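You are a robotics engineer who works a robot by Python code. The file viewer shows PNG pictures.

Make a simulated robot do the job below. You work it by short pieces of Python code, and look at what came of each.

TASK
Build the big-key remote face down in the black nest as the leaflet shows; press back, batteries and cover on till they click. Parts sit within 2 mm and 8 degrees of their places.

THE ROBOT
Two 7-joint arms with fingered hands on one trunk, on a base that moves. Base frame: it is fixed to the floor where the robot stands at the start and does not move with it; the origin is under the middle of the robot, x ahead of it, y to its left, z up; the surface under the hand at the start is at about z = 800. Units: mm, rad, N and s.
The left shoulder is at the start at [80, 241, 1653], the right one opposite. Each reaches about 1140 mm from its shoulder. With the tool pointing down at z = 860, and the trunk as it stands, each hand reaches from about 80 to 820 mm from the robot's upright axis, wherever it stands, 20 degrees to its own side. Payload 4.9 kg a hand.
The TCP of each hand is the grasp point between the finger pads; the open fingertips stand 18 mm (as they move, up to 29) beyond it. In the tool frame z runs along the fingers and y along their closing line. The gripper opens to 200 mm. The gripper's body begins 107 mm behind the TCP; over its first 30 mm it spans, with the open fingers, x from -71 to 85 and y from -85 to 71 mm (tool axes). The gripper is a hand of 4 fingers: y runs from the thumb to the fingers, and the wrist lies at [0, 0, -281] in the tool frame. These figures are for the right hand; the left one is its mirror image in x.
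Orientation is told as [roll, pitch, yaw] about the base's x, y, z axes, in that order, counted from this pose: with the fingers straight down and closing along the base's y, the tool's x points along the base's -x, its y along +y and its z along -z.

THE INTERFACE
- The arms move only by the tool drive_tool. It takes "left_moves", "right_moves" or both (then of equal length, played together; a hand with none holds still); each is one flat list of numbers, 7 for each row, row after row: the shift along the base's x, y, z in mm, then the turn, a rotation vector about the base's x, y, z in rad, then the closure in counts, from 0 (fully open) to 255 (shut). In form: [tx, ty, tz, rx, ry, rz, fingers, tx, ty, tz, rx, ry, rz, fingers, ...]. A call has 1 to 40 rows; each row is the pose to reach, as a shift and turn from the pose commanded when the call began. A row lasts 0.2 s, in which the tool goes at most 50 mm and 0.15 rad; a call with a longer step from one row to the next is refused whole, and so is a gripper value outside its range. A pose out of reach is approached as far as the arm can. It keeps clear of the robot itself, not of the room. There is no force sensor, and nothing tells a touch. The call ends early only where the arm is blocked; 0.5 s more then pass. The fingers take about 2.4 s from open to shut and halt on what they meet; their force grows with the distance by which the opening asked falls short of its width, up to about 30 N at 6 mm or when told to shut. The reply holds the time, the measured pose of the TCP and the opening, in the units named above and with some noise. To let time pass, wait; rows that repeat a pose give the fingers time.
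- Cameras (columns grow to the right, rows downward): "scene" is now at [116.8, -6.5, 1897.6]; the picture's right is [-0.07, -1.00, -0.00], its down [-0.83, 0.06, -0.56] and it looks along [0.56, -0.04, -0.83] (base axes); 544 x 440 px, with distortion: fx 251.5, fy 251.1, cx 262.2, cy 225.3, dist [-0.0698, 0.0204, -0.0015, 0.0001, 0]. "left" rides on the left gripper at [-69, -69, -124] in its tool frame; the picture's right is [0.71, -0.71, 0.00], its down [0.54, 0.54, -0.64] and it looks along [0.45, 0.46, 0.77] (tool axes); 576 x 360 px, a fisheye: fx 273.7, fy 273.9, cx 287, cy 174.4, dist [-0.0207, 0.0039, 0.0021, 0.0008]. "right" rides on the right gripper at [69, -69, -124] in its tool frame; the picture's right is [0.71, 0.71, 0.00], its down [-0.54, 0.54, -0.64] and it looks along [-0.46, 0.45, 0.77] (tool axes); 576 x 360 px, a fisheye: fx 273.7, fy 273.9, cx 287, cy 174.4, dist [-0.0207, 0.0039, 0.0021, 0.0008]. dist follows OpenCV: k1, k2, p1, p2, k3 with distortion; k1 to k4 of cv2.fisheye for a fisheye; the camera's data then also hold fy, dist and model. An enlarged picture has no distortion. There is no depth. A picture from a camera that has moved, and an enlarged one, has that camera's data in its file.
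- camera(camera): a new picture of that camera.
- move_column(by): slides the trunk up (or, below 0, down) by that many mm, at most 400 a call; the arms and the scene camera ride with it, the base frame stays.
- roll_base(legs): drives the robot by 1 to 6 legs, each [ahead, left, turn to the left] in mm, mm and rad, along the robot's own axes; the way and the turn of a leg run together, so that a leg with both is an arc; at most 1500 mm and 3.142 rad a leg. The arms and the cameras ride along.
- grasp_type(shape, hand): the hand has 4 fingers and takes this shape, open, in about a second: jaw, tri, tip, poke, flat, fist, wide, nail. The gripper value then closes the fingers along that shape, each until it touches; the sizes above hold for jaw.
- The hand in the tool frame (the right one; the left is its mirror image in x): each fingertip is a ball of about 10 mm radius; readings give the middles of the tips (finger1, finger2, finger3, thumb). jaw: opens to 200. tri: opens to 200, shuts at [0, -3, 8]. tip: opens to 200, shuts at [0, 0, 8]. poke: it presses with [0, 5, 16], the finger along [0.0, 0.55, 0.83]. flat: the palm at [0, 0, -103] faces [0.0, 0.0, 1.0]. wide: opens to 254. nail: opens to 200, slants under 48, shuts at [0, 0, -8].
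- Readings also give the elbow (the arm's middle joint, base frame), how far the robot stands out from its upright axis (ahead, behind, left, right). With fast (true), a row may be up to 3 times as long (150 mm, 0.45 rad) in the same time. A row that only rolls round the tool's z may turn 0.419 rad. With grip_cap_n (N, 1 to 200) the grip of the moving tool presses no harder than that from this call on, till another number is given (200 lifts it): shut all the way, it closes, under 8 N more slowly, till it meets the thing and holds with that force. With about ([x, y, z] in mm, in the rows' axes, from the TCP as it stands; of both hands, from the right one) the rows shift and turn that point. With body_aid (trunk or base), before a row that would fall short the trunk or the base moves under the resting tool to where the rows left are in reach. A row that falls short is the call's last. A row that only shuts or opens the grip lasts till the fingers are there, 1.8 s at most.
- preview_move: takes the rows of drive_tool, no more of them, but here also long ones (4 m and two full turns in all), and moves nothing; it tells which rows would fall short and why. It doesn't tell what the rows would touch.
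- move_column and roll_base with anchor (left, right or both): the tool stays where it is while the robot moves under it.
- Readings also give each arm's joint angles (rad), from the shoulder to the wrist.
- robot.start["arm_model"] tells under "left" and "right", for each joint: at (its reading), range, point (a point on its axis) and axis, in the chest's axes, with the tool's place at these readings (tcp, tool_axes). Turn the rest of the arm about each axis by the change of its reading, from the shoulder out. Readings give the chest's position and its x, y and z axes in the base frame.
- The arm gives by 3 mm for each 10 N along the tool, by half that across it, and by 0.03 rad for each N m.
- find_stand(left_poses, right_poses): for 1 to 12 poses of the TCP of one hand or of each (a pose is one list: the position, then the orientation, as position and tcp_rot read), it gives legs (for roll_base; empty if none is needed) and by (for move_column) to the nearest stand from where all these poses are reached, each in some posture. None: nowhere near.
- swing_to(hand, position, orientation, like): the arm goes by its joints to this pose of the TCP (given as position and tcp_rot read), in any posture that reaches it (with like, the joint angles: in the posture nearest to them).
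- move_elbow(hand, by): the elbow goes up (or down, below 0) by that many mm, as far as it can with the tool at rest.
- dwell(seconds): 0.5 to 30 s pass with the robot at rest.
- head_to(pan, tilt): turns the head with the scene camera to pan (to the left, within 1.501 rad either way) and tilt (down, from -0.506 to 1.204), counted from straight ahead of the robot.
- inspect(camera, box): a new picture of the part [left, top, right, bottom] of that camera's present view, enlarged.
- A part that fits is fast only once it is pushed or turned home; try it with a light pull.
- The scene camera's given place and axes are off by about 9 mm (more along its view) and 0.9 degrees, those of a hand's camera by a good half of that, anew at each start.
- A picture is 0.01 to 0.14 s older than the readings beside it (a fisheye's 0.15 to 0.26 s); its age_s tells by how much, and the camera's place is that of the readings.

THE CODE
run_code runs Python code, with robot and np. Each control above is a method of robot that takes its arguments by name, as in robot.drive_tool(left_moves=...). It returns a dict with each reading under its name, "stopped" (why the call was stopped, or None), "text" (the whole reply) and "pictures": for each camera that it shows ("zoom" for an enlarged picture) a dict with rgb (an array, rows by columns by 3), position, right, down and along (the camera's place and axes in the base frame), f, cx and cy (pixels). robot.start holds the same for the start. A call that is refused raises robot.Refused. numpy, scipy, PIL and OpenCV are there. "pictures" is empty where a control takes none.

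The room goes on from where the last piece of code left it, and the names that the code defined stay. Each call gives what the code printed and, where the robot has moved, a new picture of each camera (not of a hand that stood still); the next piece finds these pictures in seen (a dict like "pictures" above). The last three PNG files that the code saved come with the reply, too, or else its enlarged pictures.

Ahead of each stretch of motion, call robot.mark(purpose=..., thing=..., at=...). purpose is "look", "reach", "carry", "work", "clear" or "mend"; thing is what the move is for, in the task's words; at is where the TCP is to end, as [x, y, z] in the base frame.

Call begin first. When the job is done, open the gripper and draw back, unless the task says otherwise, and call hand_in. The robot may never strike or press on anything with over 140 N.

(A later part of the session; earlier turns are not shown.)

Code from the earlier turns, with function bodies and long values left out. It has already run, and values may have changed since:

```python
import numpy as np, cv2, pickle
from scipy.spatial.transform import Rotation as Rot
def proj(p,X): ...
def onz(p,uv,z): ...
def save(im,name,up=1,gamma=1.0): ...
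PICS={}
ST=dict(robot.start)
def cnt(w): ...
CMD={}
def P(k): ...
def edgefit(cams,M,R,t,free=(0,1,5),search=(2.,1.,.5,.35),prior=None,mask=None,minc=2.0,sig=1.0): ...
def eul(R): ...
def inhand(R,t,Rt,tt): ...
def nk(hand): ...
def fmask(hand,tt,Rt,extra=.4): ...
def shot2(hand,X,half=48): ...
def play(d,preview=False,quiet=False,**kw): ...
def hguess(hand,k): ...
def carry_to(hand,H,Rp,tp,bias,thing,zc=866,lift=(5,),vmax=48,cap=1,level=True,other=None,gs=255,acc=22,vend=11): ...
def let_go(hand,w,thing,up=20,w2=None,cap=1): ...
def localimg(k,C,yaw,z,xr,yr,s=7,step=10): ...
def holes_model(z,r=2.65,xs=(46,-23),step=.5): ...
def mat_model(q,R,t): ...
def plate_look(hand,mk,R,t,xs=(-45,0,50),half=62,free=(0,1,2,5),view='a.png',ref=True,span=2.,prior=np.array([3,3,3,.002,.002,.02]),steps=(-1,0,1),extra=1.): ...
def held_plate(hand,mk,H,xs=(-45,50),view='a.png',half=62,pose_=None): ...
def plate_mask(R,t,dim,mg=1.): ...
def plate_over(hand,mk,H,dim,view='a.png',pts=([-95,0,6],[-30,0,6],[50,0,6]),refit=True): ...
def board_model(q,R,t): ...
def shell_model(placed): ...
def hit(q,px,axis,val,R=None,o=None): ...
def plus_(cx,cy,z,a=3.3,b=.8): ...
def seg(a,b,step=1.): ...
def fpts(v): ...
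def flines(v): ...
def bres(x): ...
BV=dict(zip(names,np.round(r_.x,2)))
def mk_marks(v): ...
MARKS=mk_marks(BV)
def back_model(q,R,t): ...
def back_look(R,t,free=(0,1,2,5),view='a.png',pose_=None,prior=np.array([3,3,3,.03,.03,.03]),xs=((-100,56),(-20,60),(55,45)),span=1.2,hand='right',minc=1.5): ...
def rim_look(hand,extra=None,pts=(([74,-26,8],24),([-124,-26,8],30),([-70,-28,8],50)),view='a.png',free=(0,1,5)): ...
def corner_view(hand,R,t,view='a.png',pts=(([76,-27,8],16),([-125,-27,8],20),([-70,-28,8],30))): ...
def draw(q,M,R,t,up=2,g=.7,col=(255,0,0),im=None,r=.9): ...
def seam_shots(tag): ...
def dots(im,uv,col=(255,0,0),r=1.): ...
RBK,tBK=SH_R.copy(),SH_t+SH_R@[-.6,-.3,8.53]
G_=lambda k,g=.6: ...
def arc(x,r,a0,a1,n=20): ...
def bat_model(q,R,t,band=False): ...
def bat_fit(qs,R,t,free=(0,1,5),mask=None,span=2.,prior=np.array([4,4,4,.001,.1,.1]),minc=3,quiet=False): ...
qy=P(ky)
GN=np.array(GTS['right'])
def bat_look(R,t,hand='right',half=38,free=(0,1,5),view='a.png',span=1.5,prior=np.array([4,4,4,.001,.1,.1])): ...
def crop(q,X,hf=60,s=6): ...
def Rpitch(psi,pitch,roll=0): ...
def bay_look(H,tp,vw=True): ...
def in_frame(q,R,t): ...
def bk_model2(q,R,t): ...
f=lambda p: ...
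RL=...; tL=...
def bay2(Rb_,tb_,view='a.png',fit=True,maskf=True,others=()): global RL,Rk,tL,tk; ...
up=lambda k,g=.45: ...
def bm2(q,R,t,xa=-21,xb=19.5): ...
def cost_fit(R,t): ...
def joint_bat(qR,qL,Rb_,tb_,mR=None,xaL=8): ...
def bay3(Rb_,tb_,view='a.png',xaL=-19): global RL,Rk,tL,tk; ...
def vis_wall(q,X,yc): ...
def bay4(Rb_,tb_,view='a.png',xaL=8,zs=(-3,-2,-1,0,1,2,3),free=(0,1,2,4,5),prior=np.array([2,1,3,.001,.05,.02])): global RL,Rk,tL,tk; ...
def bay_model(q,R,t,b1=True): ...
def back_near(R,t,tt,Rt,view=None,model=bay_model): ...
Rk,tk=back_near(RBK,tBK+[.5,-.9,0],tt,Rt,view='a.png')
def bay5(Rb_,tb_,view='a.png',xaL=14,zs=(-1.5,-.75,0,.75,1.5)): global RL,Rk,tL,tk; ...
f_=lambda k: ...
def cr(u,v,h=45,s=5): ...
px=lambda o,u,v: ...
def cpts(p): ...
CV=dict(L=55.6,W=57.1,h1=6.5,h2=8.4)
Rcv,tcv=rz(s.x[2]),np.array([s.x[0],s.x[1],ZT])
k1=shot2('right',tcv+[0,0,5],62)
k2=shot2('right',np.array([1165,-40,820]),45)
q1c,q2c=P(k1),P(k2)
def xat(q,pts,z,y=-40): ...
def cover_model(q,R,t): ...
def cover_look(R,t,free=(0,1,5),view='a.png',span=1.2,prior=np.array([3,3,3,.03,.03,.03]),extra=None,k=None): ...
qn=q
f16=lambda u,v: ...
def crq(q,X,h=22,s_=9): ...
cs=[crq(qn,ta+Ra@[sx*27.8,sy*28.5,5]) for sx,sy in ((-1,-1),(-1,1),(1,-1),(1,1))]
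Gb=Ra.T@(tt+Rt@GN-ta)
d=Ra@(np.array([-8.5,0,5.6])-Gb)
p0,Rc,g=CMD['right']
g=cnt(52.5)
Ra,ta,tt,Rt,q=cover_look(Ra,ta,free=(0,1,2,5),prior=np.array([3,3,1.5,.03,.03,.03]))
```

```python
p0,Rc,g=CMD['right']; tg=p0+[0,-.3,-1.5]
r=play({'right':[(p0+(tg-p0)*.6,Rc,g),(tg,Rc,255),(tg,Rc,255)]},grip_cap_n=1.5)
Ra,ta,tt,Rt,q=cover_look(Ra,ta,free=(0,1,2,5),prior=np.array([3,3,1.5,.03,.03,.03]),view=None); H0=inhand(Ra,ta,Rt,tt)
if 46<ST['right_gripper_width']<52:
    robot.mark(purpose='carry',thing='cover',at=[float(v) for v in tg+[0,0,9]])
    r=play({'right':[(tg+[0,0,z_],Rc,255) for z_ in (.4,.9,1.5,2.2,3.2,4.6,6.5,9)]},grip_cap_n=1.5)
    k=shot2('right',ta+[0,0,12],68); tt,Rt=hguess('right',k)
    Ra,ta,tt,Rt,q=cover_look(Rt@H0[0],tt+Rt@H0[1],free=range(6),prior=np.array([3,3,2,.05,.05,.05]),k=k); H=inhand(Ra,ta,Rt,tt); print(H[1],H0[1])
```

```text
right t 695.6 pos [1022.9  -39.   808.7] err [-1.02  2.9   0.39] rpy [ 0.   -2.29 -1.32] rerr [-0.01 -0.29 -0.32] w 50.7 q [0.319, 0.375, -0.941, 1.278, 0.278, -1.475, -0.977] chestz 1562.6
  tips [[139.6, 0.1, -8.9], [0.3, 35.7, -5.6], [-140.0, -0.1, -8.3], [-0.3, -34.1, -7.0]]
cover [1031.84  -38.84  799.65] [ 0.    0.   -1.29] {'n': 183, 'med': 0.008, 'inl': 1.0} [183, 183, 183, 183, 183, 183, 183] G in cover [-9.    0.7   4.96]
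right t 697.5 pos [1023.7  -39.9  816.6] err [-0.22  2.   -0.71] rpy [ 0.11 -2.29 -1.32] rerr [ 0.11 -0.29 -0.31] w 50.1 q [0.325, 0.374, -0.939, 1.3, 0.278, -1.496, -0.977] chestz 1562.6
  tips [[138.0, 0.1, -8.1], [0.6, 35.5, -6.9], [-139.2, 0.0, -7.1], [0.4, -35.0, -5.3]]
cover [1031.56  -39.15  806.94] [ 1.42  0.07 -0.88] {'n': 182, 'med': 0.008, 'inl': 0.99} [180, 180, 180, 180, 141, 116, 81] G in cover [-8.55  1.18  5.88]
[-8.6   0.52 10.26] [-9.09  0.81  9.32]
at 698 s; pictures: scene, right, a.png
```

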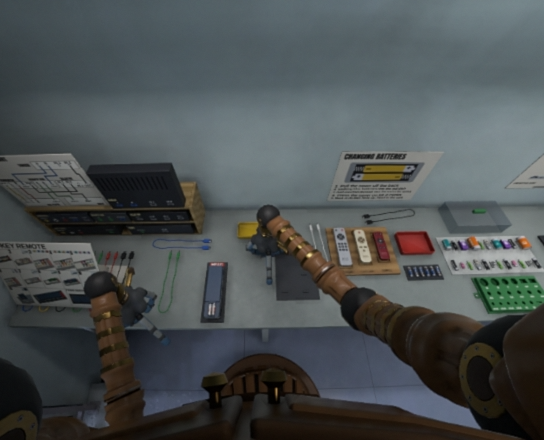

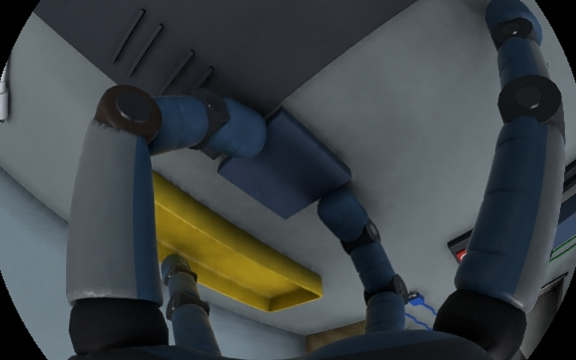

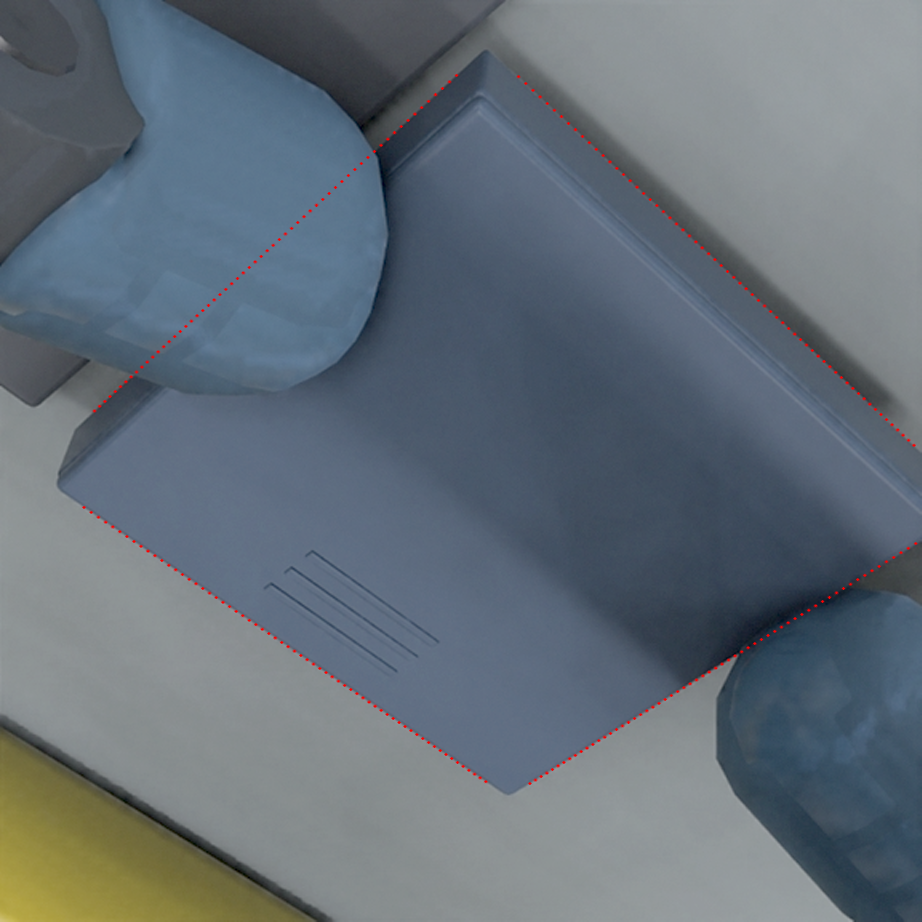

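```python
tBK2=tBK+RBK@[1.2,-.6,0]
tp=tBK2+RBK@[-101.8,0,22]
carry_to('right',H,RBK,tp,(-1,2.4,0),'cover',zc=874,lift=(5,15),vmax=40,cap=1.5,level=False,acc=12,vend=8)
k=shot2('right',tp+[0,0,5],68); tt,Rt=hguess('right',k)
Ra,ta,tt,Rt,q=cover_look(Rt@H[0],tt+Rt@H[1],free=range(6),prior=np.array([3,3,2,.05,.05,.05]),k=k); H=inhand(Ra,ta,Rt,tt); print(H[1])
kl=shot2('left',tL+RL@[-95,0,14],36); save(cv2.resize(G_(kl,.5),None,fx=1.6,fy=1.6,interpolation=cv2.INTER_CUBIC)[::-1,::-1],'b.png')
```

```text
to [775.81 191.45 854.17] [-1.37 -2.4  -3.58]
right t 701.0 pos [775.6 192.8 853.7] err [-0.21  1.35 -0.47] rpy [-1.6  -2.46 -3.72] rerr [-0.24 -0.04 -0.15] w 50.2 q [-0.058, 0.244, -1.107, 1.564, 0.168, -1.682, -0.337] chestz 1562.3
  tips [[138.6, 0.2, -8.6], [0.7, 35.7, -6.4], [-139.2, 0.0, -7.1], [-0.1, -34.4, -6.1]]
17 rows
cover [783.94 193.69 843.09] [-0.53  0.88 -3.13] {'n': 170, 'med': 0.011, 'inl': 0.99} [168, 167, 167, 167, 167, 167, 167] G in cover [-8.83  0.78  6.38]
[-8.74  0.93 10.9 ]
at 701 s; pictures: scene, right, a.png, b.png
```

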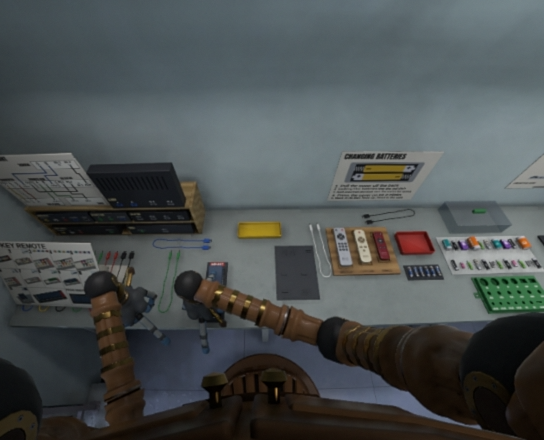

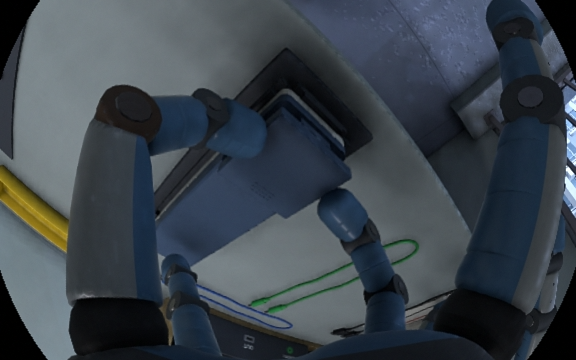

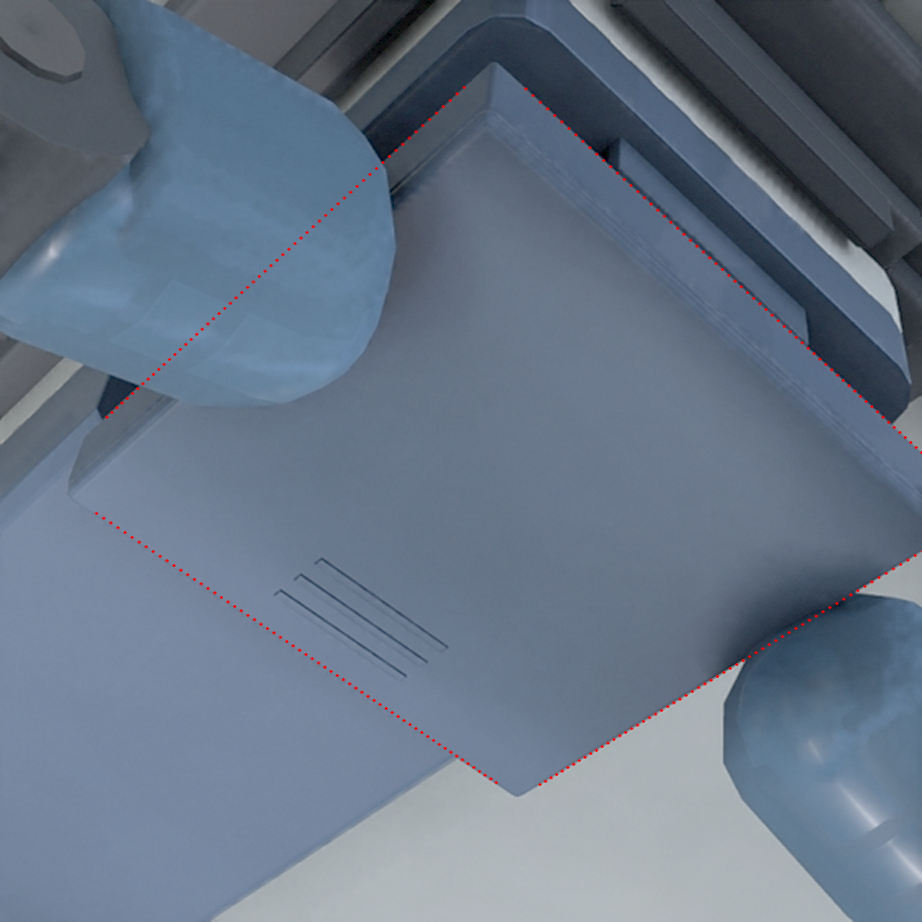

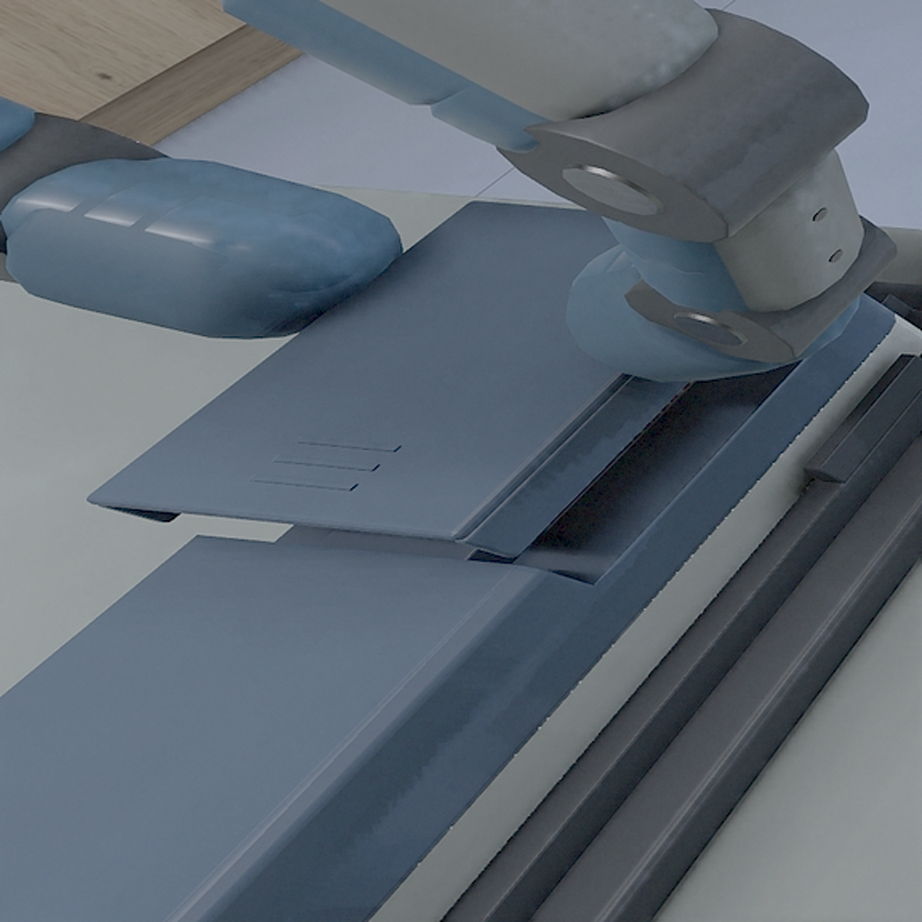

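```python
def cov2(Rc_,tc_,view='a.png',free=(0,1,2,3,4,5)):
    # Rc_,tc_: guess of the cover in the back's frame
    global RL,tL,Rk,tk
    k=shot2('right',tBK2+RBK@(tc_+[0,0,3]),74); k2=shot2('right',tBK2+RBK@[10,0,12],50); tt,Rt=hguess('right',k); qr,qr2=P(k),P(k2); fm_=fmask('right',tt,Rt,1.5)
    Ra,ta,_,_,_=cover_look(Rt@H[0],tt+Rt@H[1],free=range(6),prior=np.array([3,3,2,.05,.05,.05]),k=k,view=None) if H is not None else (RBK@Rc_,tBK2+RBK@tc_,0,0,0)
    pm=plate_mask(Ra,ta,(56.2,58,9),.8); mk=lambda q,X: fm_(q,X)&pm(q,X)
    M=np.vstack([back_model(qr,RBK,tBK2)[len(MARKS):],np.vstack([seg([-129.5+5-5*np.sin(a),s_*(24+5*np.cos(a)),0],[-129.5+5-5*np.sin(b),s_*(24+5*np.cos(b)),0],.4) for s_ in (1,-1) for a,b in np.radians([[0,30],[30,60],[60,90]]) if s_<0 or a>.6])]); res=[]
    for dz in (-1.5,0,1.5):
      for dx in (-1,0,1):
        for dy in (-1,0,1):
            try:
                R1,t1,i=edgefit([qr,qr2],M,RBK,tBK2+[dx,dy,dz],free=(0,1,2,5),search=(.8,.5,.3),mask=mk,minc=1.5,prior=np.array([3,3,1.,.01,.01,.005]))
                if np.isfinite(i['inl']): res.append((i['n']*i['inl'],R1,t1,i))
            except Exception: pass
    res.sort(key=lambda x:-x[0]); _,Rk,tk,i=res[0]; print('right back',tk-tBK2,eul(Rk@RBK.T),i,[(round(r_[0]),float(round(r_[2][2]-tBK2[2],1))) for r_ in res[:6]])
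    Rc_,tc_=Rk.T@Ra,Rk.T@(ta-tk); print('cover in back, right view',tc_,eul(Rc_))
    kl=shot2('left',tL+RL@[-95,0,14],36); ql=P(kl); v=BV
    ML=np.vstack([seg([-124,29,0],[0,29,0],1.),seg([-124,29,v['zp']],[-75,29,v['zp']],1.2),seg([-72,-28.3,17.1],[0,-28.3,17.1],1.),seg([-73,-26,18.09],[-73,26,18.09],.6)])
    RL,tL,i=edgefit([ql],ML,RL,tL,free=(0,1,2,5),search=(1,.6,.35),minc=1.5,prior=np.array([1,1,.3,.01,.01,.003])); print('left back',tL-tBK,i)
    qR,qL=in_frame(qr,Rk,tk),in_frame(ql,RL,tL); L,W,h2=CV['L']/2,CV['W']/2,CV['h2']
    MC=np.vstack([seg([-L+2,-W+.25,h2-.25],[L-2,-W+.25,h2-.25],.8),seg([-L+.25,-W+2,h2-.25],[-L+.25,-10,h2-.25],.6),seg([0,W,0],[L-2,W,0],.8),seg([L,-W+10,h2-1.5],[L,-W+18,h2-1.5],.4)])
    try:
        R2,t2,i=edgefit([qL],MC,Rc_,tc_,free=(0,2),search=(1.,.6,.35),minc=1.5); print('cover in back, left view (y kept)',t2,i)
    except Exception as e: R2,t2=Rc_,tc_
    ims=[draw(qR,cover_model(qR,Rc_,tc_),Rc_,tc_,up=1.5,r=.8,col=(0,255,0),im=draw(qr,M[mk(qr,M[:,:3]@Rk.T+tk)],Rk,tk,up=1.5,r=.7,g=.55)),draw(qL,MC,Rc_,tc_,up=1.5,r=.8,col=(0,255,0),im=draw(ql,ML,RL,tL,up=1.5,r=.7,g=.5))[::-1,::-1]]
    save(np.hstack(ims),view); print('G in back',Rk.T@(tt+Rt@GN-tk)); return Rc_,tc_,Ra,ta,tt,Rt
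Rc_,tc_,Ra,ta,tt,Rt=cov2(np.eye(3),np.array([-101.8,0,21]))
```

```text
cover [783.99 193.69 843.02] [-0.49  0.9  -3.12] {'n': 178, 'med': 0.015, 'inl': 0.99} [176, 176, 176, 176, 176, 176, 176] G in cover [-8.87  0.78  6.45]
right back [ 0.35  0.86 -1.25] [ 0.    0.   -0.01] {'n': 268, 'med': 0.022, 'inl': 0.99} [(265, -1.2), (263, -1.3), (263, -1.3), (263, -1.3), (263, -1.3), (262, -1.3)]
cover in back, right view [-101.97   -0.76   22.  ] [-0.49  0.9   0.12]
left back [ 0.49 -1.31 -0.73] {'n': 220, 'med': 0.027, 'inl': 0.96}
cover in back, left view (y kept) [-101.53   -0.76   21.39] {'n': 99, 'med': 0.047, 'inl': 0.81}
G in back [-110.74    0.06   28.58]
at 701 s; pictures: a.png
```

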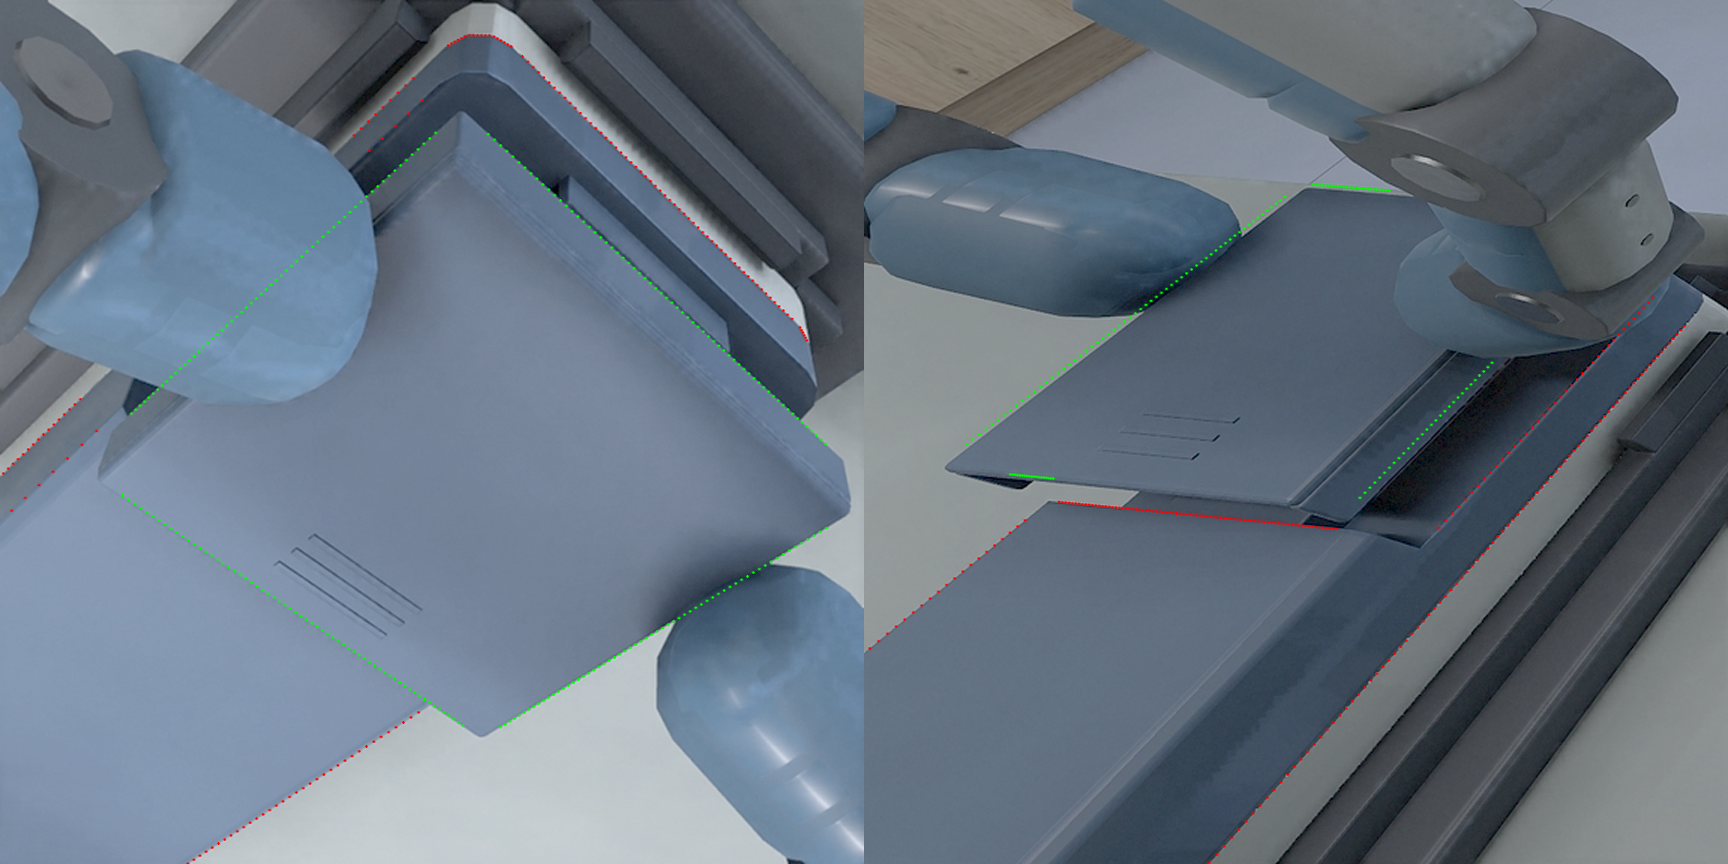

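```python
p0,Rc,g=CMD['right']; d=Rk@[0,.5,0]
robot.mark(purpose='carry',thing='cover',at=[float(v) for v in p0+d+[0,0,-12.5]])
r=play({'right':[(p0+d+[0,0,-6.8*f_],Rc,255) for f_ in (.2,.6,.92,1)]},grip_cap_n=1.5)
Rc_,tc_,Ra,ta,tt,Rt=cov2(Rc_,np.array([-101.8,0,15.])); H=inhand(Ra,ta,Rt,tt); print(H[1])
```

```text
right t 702.1 pos [776.9 191.7 847.1] err [ 1.06 -0.25 -0.27] rpy [-1.49 -2.58 -3.61] rerr [-0.13 -0.17 -0.03] w 49.9 q [-0.063, 0.246, -1.105, 1.546, 0.169, -1.665, -0.335] chestz 1562.3
  tips [[138.6, 0.2, -8.6], [0.3, 33.4, -7.4], [-139.2, 0.0, -7.1], [0.0, -33.9, -7.0]]
cover [784.73 194.18 837.9 ] [ 0.1  -3.78 -3.18] {'n': 163, 'med': 0.017, 'inl': 0.95} [155, 138, 115, 106, 102, 87, 71] G in cover [-8.76  0.76  5.47]
right back [-0.22  0.33 -1.52] [0.   0.   0.05] {'n': 247, 'med': 0.014, 'inl': 0.98} [(242, -1.5), (242, -1.5), (239, -1.5), (239, -1.5), (239, -1.5), (238, -1.5)]
cover in back, right view [-100.71    0.45   17.16] [ 0.1  -3.78  0.  ]
left back [ 0.94 -1.41 -1.15] {'n': 213, 'med': 0.026, 'inl': 0.93}
cover in back, left view (y kept) [-100.33    0.45   16.58] {'n': 130, 'med': 0.044, 'inl': 0.68}
G in back [-109.81    1.19   22.04]
[-9.18  0.97  9.29]
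at 702 s; pictures: scene, right, a.png
```

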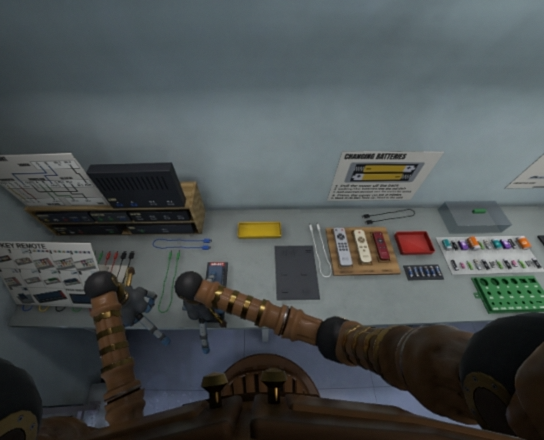

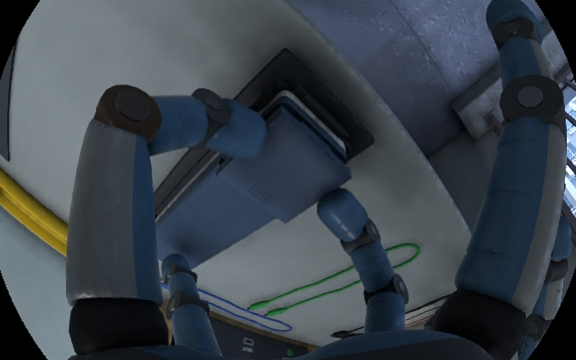

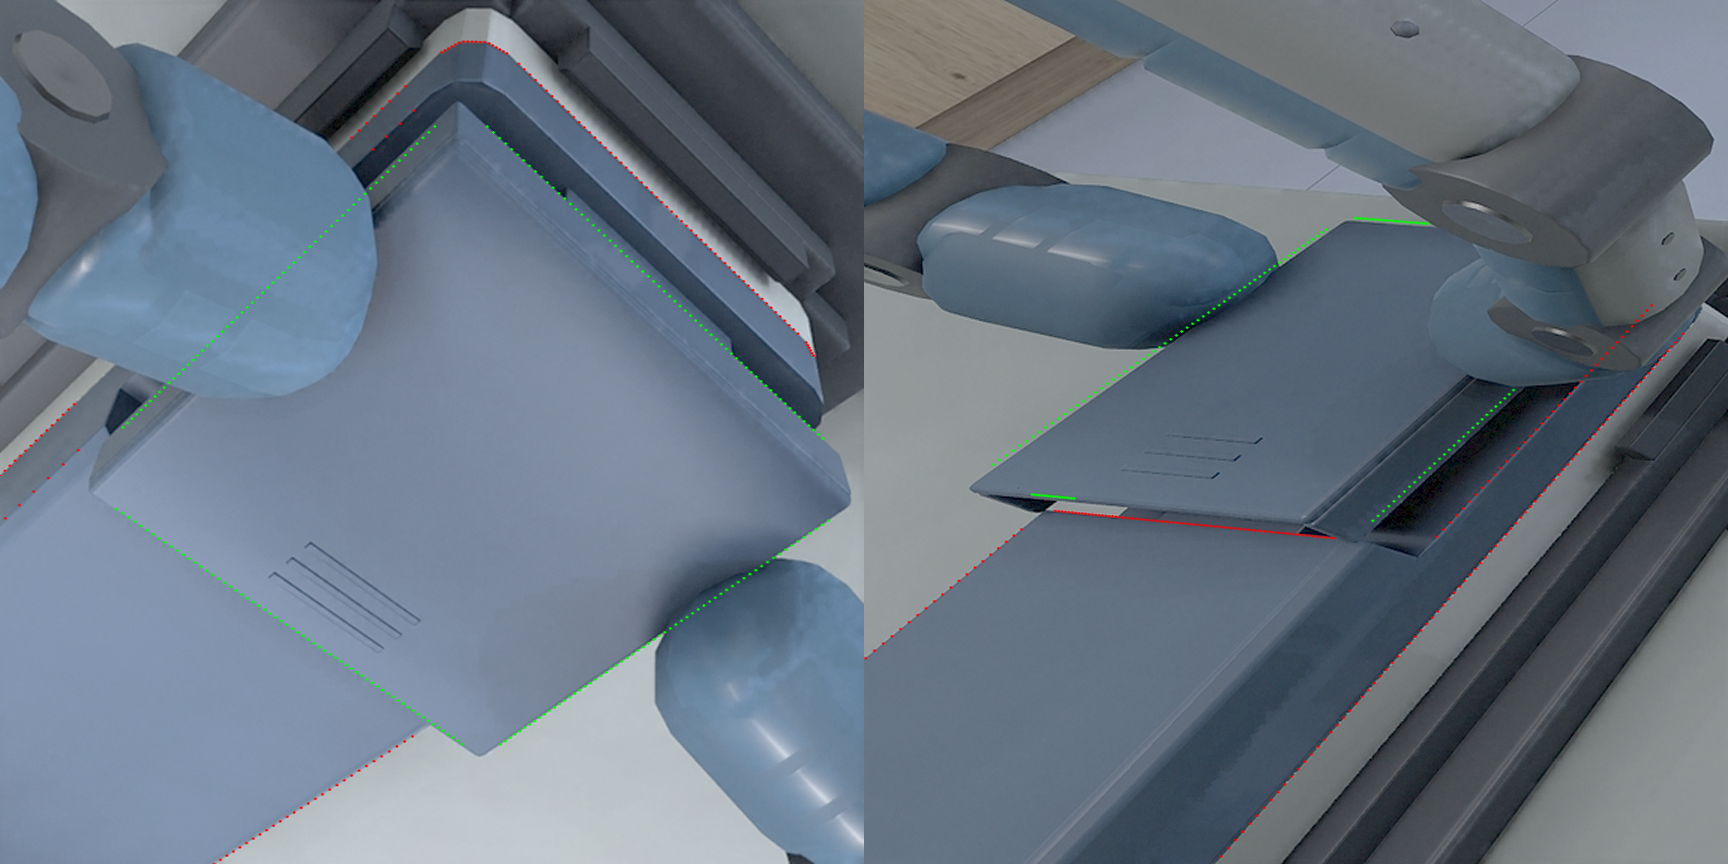

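```python
p0,Rc,g=CMD['right']; d=Rk@[-1.6,-.6,0]
robot.mark(purpose='carry',thing='cover',at=[float(v) for v in p0+d])
r=play({'right':[(p0+d*f_,Rc,255) for f_ in (.5,1,1)]},grip_cap_n=1.5)
Rc_,tc_,Ra,ta,tt,Rt=cov2(Rc_,np.array([-101.8,0,16.])); H=inhand(Ra,ta,Rt,tt); print(H[1])
```

```text
right t 703.0 pos [774.2 191.3 846.1] err [-0.01 -0.14 -1.27] rpy [-1.49 -2.58 -3.61] rerr [-0.13 -0.17 -0.03] w 49.9 q [-0.058, 0.239, -1.107, 1.55, 0.164, -1.667, -0.339] chestz 1562.3
  tips [[138.6, 0.2, -8.6], [-0.1, 34.4, -6.8], [-139.2, 0.0, -7.1], [0.0, -33.9, -7.0]]
cover [782.92 193.55 839.01] [ 0.37 -3.49 -3.11] {'n': 180, 'med': 0.016, 'inl': 0.97} [175, 175, 175, 175, 139, 137, 113] G in cover [-8.92  1.    4.28]
right back [-0.33  0.86 -0.07] [0.   0.   0.18] {'n': 244, 'med': 0.025, 'inl': 1.0} [(244, -0.1), (241, -0.0), (240, -0.0), (240, -0.0), (240, -0.0), (240, -0.0)]
cover in back, right view [-102.33   -0.58   16.81] [ 0.37 -3.49 -0.05]
left back [ 0.46 -1.28 -0.77] {'n': 215, 'med': 0.021, 'inl': 0.97}
cover in back, left view (y kept) [-101.77   -0.58   15.93] {'n': 98, 'med': 0.043, 'inl': 0.82}
G in back [-111.49    0.4    20.55]
[-9.29  0.71  8.17]
at 703 s; pictures: scene, a.png
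```

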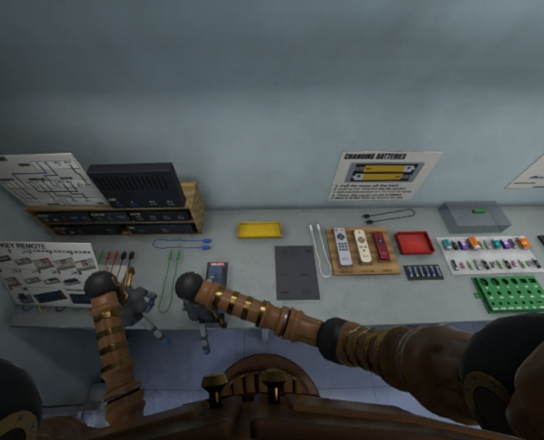

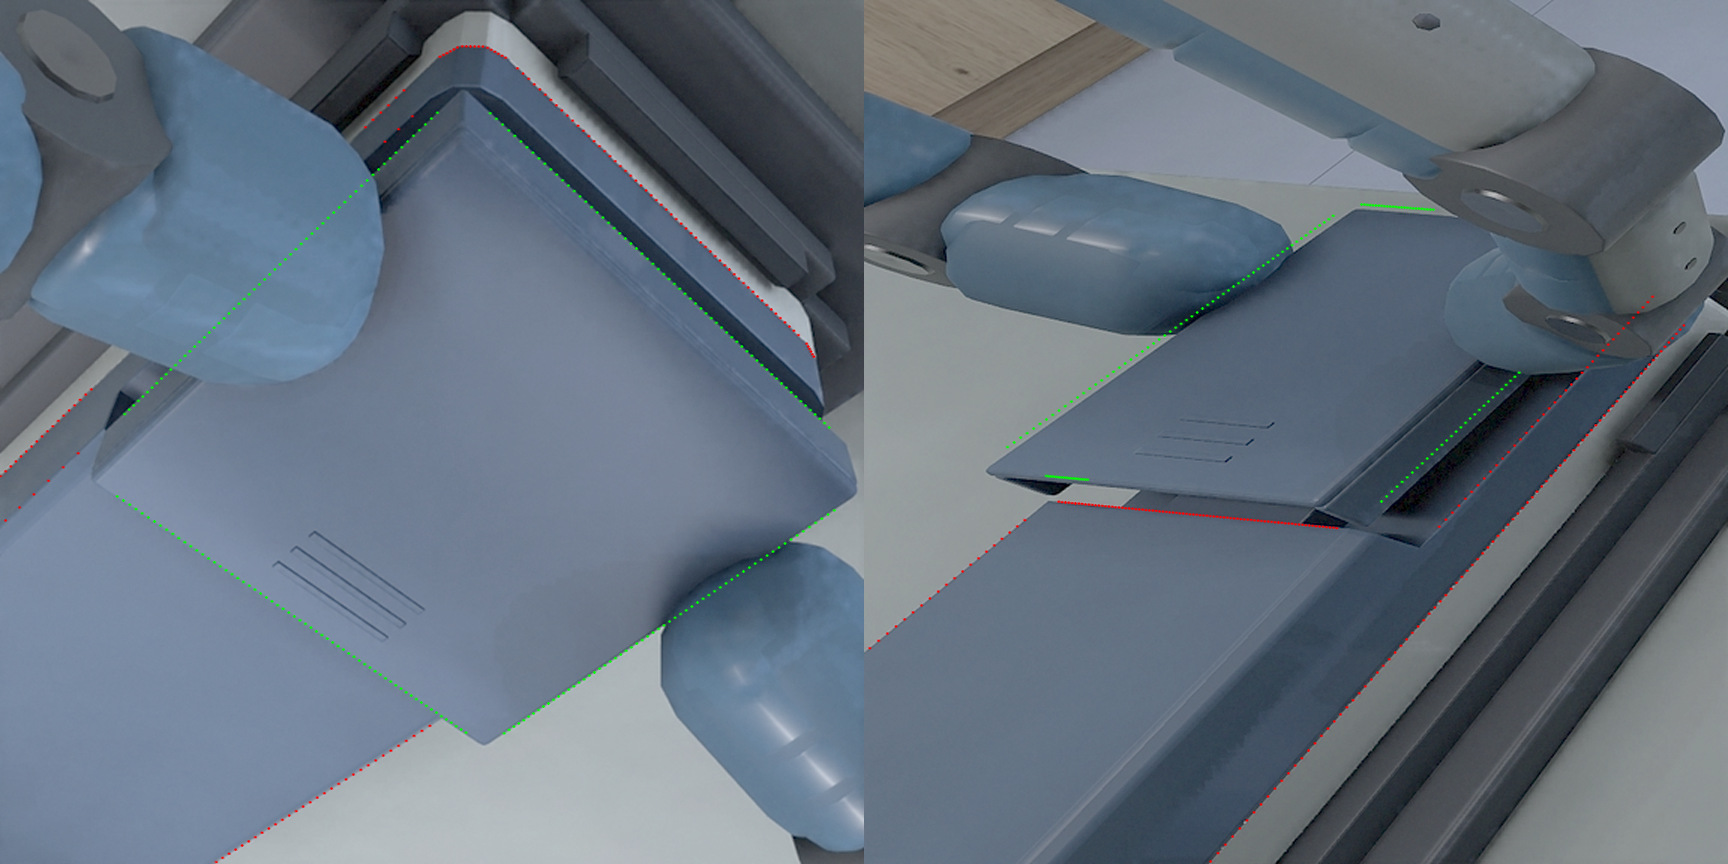

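```python
p0,Rc,g=CMD['right']; d=Rk@[-.6,0,0]
robot.mark(purpose='carry',thing='cover',at=[float(v) for v in p0+d+[0,0,-6]])
r=play({'right':[(p0+d+[0,0,-4.2*f_],Rc,255) for f_ in (.15,.5,.85,1)]},grip_cap_n=1.5)
Rc_,tc_,Ra,ta,tt,Rt=cov2(Rc_,np.array([-101.8,0,12.])); H=inhand(Ra,ta,Rt,tt); print(H[1])
```

```text
right t 704.3 pos [772.5 192.5 842.3] err [-1.11  1.03 -0.87] rpy [-1.49 -2.58 -3.61] rerr [-0.13 -0.17 -0.03] w 49.9 q [-0.059, 0.239, -1.107, 1.541, 0.162, -1.656, -0.337] chestz 1562.3
  tips [[138.6, 0.2, -8.6], [-0.1, 34.4, -6.8], [-139.2, 0.0, -7.1], [0.0, -33.9, -7.0]]
cover [781.58 193.39 835.45] [-0.28 -3.66 -3.35] {'n': 179, 'med': 0.017, 'inl': 0.97} [174, 174, 174, 173, 173, 172, 171] G in cover [-8.37  1.25  3.81]
right back [ 0.45  1.77 -4.48] [0.  0.  0.1] {'n': 156, 'med': 0.017, 'inl': 0.96} [(150, -4.5), (144, -0.9), (142, -0.9), (141, -0.9), (140, -0.9), (134, -0.5)]
cover in back, right view [-104.4    -1.9    17.66] [-0.28 -3.66 -0.22]
left back [ 0.06 -1.26 -0.73] {'n': 201, 'med': 0.022, 'inl': 0.97}
cover in back, left view (y kept) [-105.05   -1.9    17.56] {'n': 57, 'med': 0.022, 'inl': 0.91}
G in back [-112.99   -0.6    20.91]
[-8.75  0.37  7.67]
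at 705 s; pictures: scene, right, a.png
```

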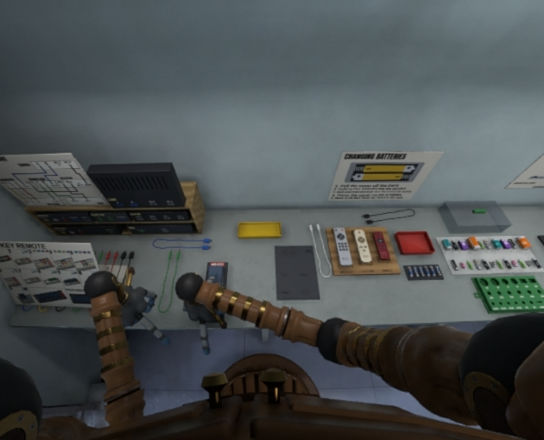

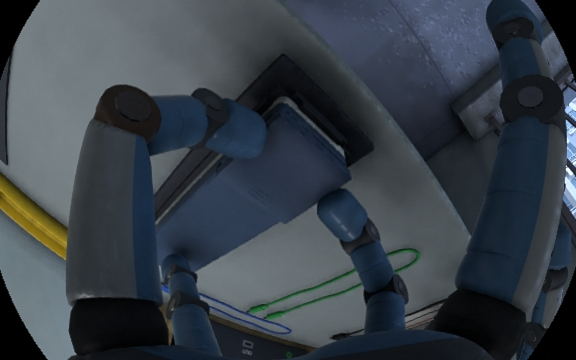

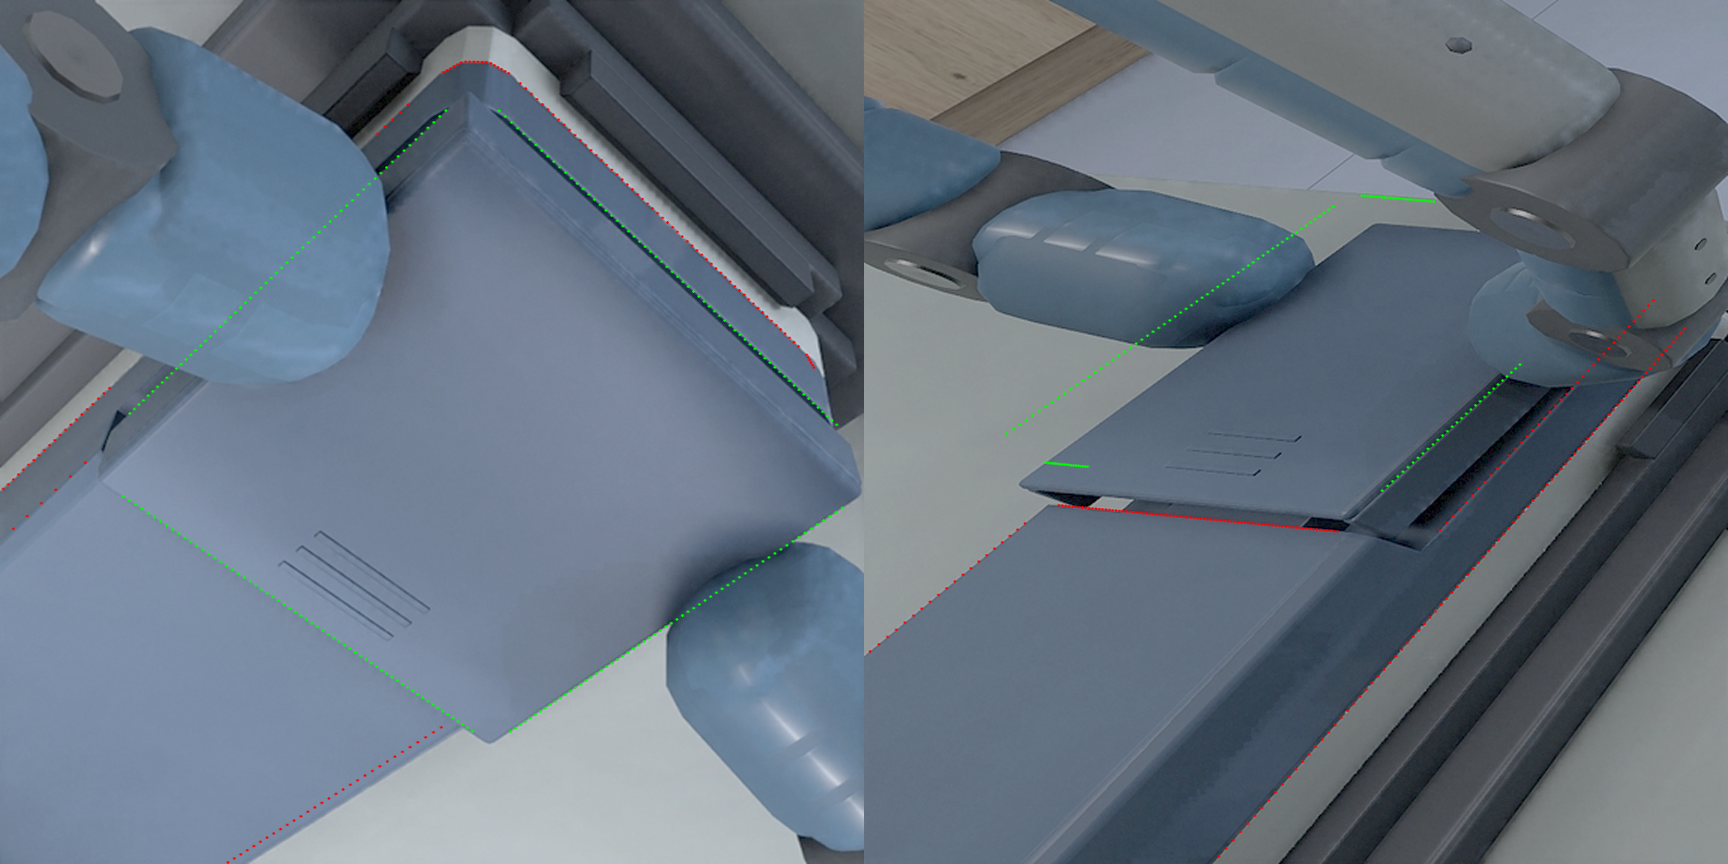

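```python
def cov3(Rc_,tc_,view='a.png',zs=(-1.5,0,1.5)):
    global RL,tL,Rk,tk
    k=shot2('right',tBK2+RBK@(tc_+[0,0,3]),74); k2=shot2('right',tBK2+RBK@[10,0,12],50); tt,Rt=hguess('right',k); qr,qr2=P(k),P(k2); fm_=fmask('right',tt,Rt,1.5)
    pm=plate_mask(RBK@Rc_,tBK2+RBK@tc_,(56.2,58,9),.8); mk=lambda q,X: fm_(q,X)&pm(q,X)
    M=np.vstack([back_model(qr,RBK,tBK2)[len(MARKS):],np.vstack([seg([-129.5+5-5*np.sin(a),s_*(24+5*np.cos(a)),0],[-129.5+5-5*np.sin(b),s_*(24+5*np.cos(b)),0],.4) for s_ in (1,-1) for a,b in np.radians([[0,30],[30,60],[60,90]]) if s_<0 or a>.6])]); res=[]
    M=M[~((M[:,1]>28)&(M[:,0]<-55)&(M[:,2]>5))&~((M[:,0]<-74)&(M[:,2]>5))]
    for dz in (-1.5,0,1.5):
      for dx in (-1,0,1):
        for dy in (-1,0,1):
            try:
                R1,t1,i=edgefit([qr,qr2],M,RBK,tBK2+[dx,dy,dz],free=(0,1,2,5),search=(.8,.5,.3),mask=fm_,minc=1.5,prior=np.array([3,3,1.,.01,.01,.005]))
                if np.isfinite(i['inl']) and abs(t1[2]-tBK2[2]+.5)<ZTOL[0]: res.append((i['n']*i['inl'],R1,t1,i))
            except Exception: pass
    res.sort(key=lambda x:-x[0]); _,Rk,tk,i=res[0]; print('right back',tk-tBK2,eul(Rk@RBK.T),i,[(round(r_[0]),float(round(r_[2][2]-tBK2[2],1))) for r_ in res[:6]])
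    kl=shot2('left',tL+RL@[-95,0,14],36); ql=P(kl); v=BV
    ML=np.vstack([seg([-124,29,0],[0,29,0],1.),seg([-72,-28.3,17.1],[0,-28.3,17.1],1.),seg([-73,-26,18.09],[-73,26,18.09],.6)])
    RL,tL,i=edgefit([ql],ML,RL,tL,free=(0,1,2,5),search=(1,.6,.35),minc=1.5,prior=np.array([1,1,.3,.01,.01,.003])); print('left back',tL-tBK,i)
    qR,qL=in_frame(qr,Rk,tk),in_frame(ql,RL,tL); L,W,h2=CV['L']/2,CV['W']/2,CV['h2']
    MC=np.vstack([seg([0,-W+.25,h2-.25],[L-2,-W+.25,h2-.25],.6),seg([-L+.25,-W+2,h2-.25],[-L+.25,-10,h2-.25],.6),seg([L,-W+8,h2-1.5],[L,-W+20,h2-1.5],.5)])
    MR=cover_model(qR,Rc_,tc_); M2=np.vstack([MR,MC]); nR=len(MR); res=[]
    def mask(q,X):
        ok=np.zeros(len(X),bool)
        if q is qR: ok[:nR]=True; ok&=fm_(qr,X@Rk.T+tk)
        else: ok[nR:]=True
        return ok
    for z_ in zs:
      for y_ in (-1,0,1):
       for x_ in (-1,0,1):
        try:
            R,t,i=edgefit([qR,qL],M2,Rc_,tc_+[x_,y_,z_],free=range(6),search=(.9,.5,.35),minc=1.5,mask=mask,prior=np.array([2,2,3,.02,.05,.02]))
            if np.isfinite(i['inl']): res.append((i['n']*i['inl'],R,t,i))
        except Exception as e: pass
    res.sort(key=lambda x:-x[0]); _,R,t,i=res[0]; print('cover in back',t,eul(R),i,[(round(r_[0]),float(round(r_[2][2],1))) for r_ in res[:6]])
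    ims=[draw(qR,MR,R,t,up=1.5,r=.8,col=(0,255,0),im=draw(qr,M[fm_(qr,M[:,:3]@Rk.T+tk)],Rk,tk,up=1.5,r=.7,g=.55)),draw(qL,MC,R,t,up=1.5,r=.8,col=(0,255,0),im=draw(ql,ML,RL,tL,up=1.5,r=.7,g=.5))[::-1,::-1]]
    save(np.hstack(ims),view); Gb=Rk.T@(tt+Rt@GN-tk); print('G in back',Gb); return R,t,Gb,tt,Rt
ZTOL=[2.2]
Rc_,tc_,Gb,tt,Rt=cov3(Rot.from_euler('y',-3.6,degrees=True).as_matrix(),np.array([-102.6,0,13.]))
```

```text
right back [-1.05  0.77 -0.46] [0.   0.   0.11] {'n': 225, 'med': 0.021, 'inl': 0.99} [(223, -0.5), (222, -0.5), (222, -0.5), (222, -0.5), (222, -0.5), (221, -0.5)]
left back [ 0.06 -1.26 -0.73] {'n': 178, 'med': 0.017, 'inl': 0.97}
cover in back [-101.8    -0.1    12.34] [ 0.46 -3.87  0.15] {'n': 261, 'med': 0.027, 'inl': 0.9} [(235, 12.3), (235, 12.3), (216, 12.4), (203, 12.4), (199, 12.3), (194, 12.2)]
G in back [-111.56    0.5    16.92]
at 705 s; pictures: a.png
```

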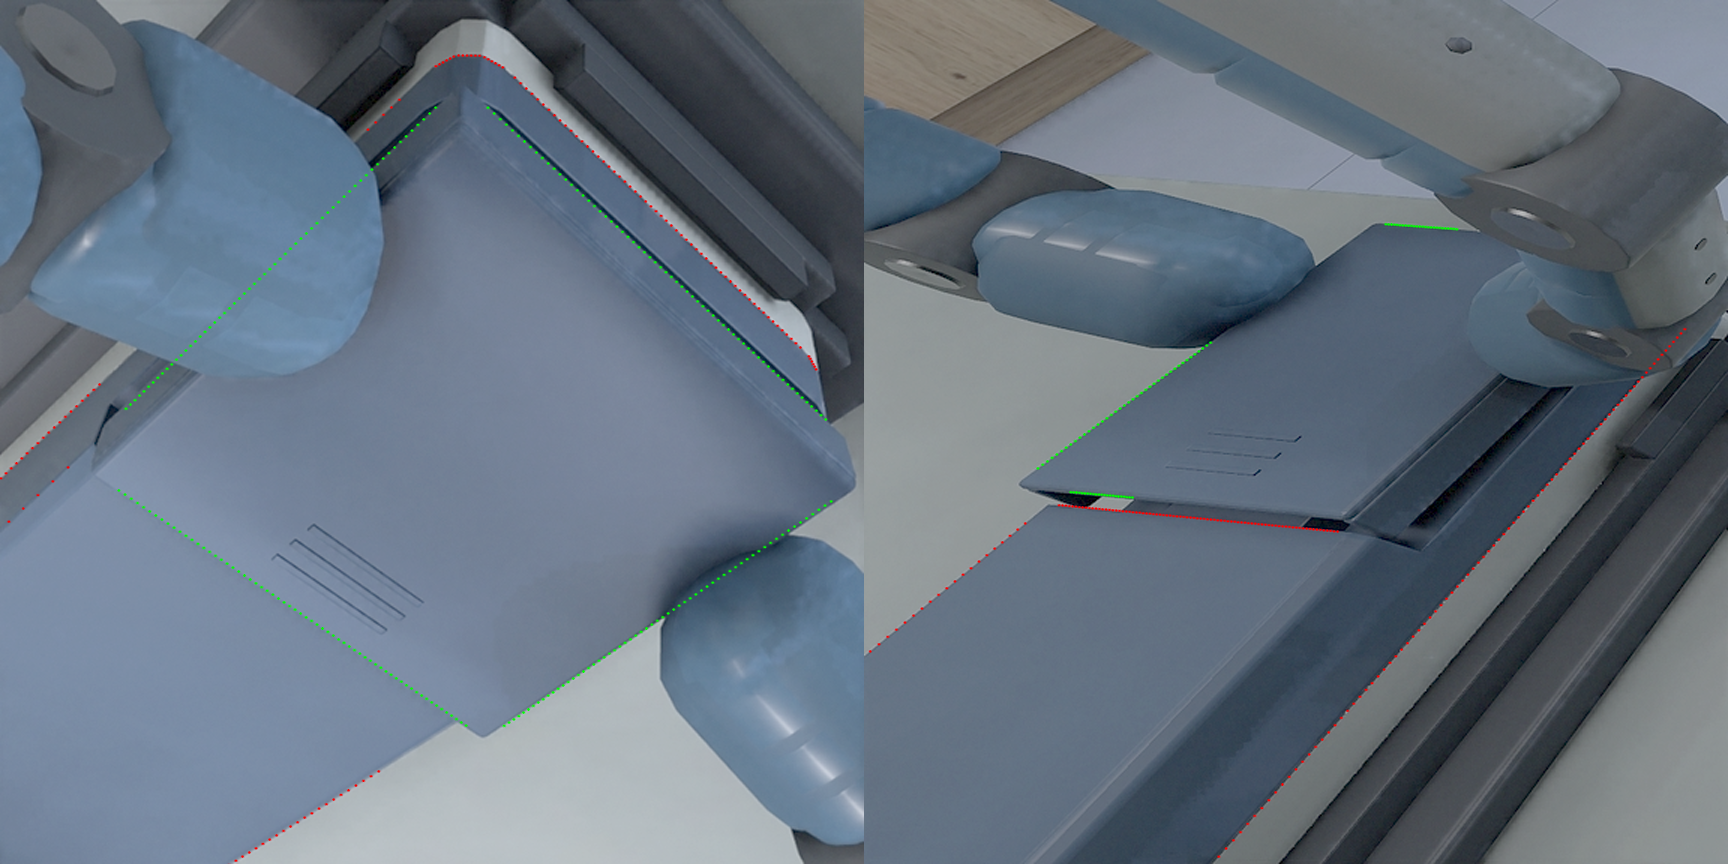

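```python
p0,Rc,g=CMD['right']
r=play({'right':[(p0+[0,0,-4.0*f_],Rc,255) for f_ in (.2,.55,.85,1,1)]},grip_cap_n=1.5)
Rc_,tc_,Gb,tt,Rt=cov3(Rot.from_euler('y',-1.,degrees=True).as_matrix(),np.array([-101.7,0,9.8]),zs=(-.7,0,1,2))
```

```text
right t 705.9 pos [773.2 193.5 840. ] err [-0.41  2.03  0.83] rpy [-1.49 -2.58 -3.61] rerr [-0.13 -0.17 -0.03] w 49.8 q [-0.061, 0.239, -1.107, 1.534, 0.162, -1.649, -0.337] chestz 1562.3
  tips [[138.6, 0.2, -8.6], [-0.1, 34.4, -6.8], [-139.2, 0.0, -7.1], [0.5, -34.7, -7.0]]
right back [-1.26  1.15 -0.83] [0.   0.   0.17] {'n': 220, 'med': 0.021, 'inl': 0.99} [(218, -0.8), (217, -0.8), (214, -0.8), (214, -0.8), (214, -0.8), (214, -0.8)]
left back [-0.03 -1.53 -0.99] {'n': 181, 'med': 0.018, 'inl': 0.98}
cover in back [-101.77    0.33    9.97] [ 1.26 -1.39  0.69] {'n': 237, 'med': 0.039, 'inl': 0.91} [(216, 10.0), (205, 9.7), (203, 10.1), (199, 9.7), (195, 9.7), (194, 9.6)]
G in back [-111.19    0.7    14.25]
at 709 s; pictures: scene, a.png
```

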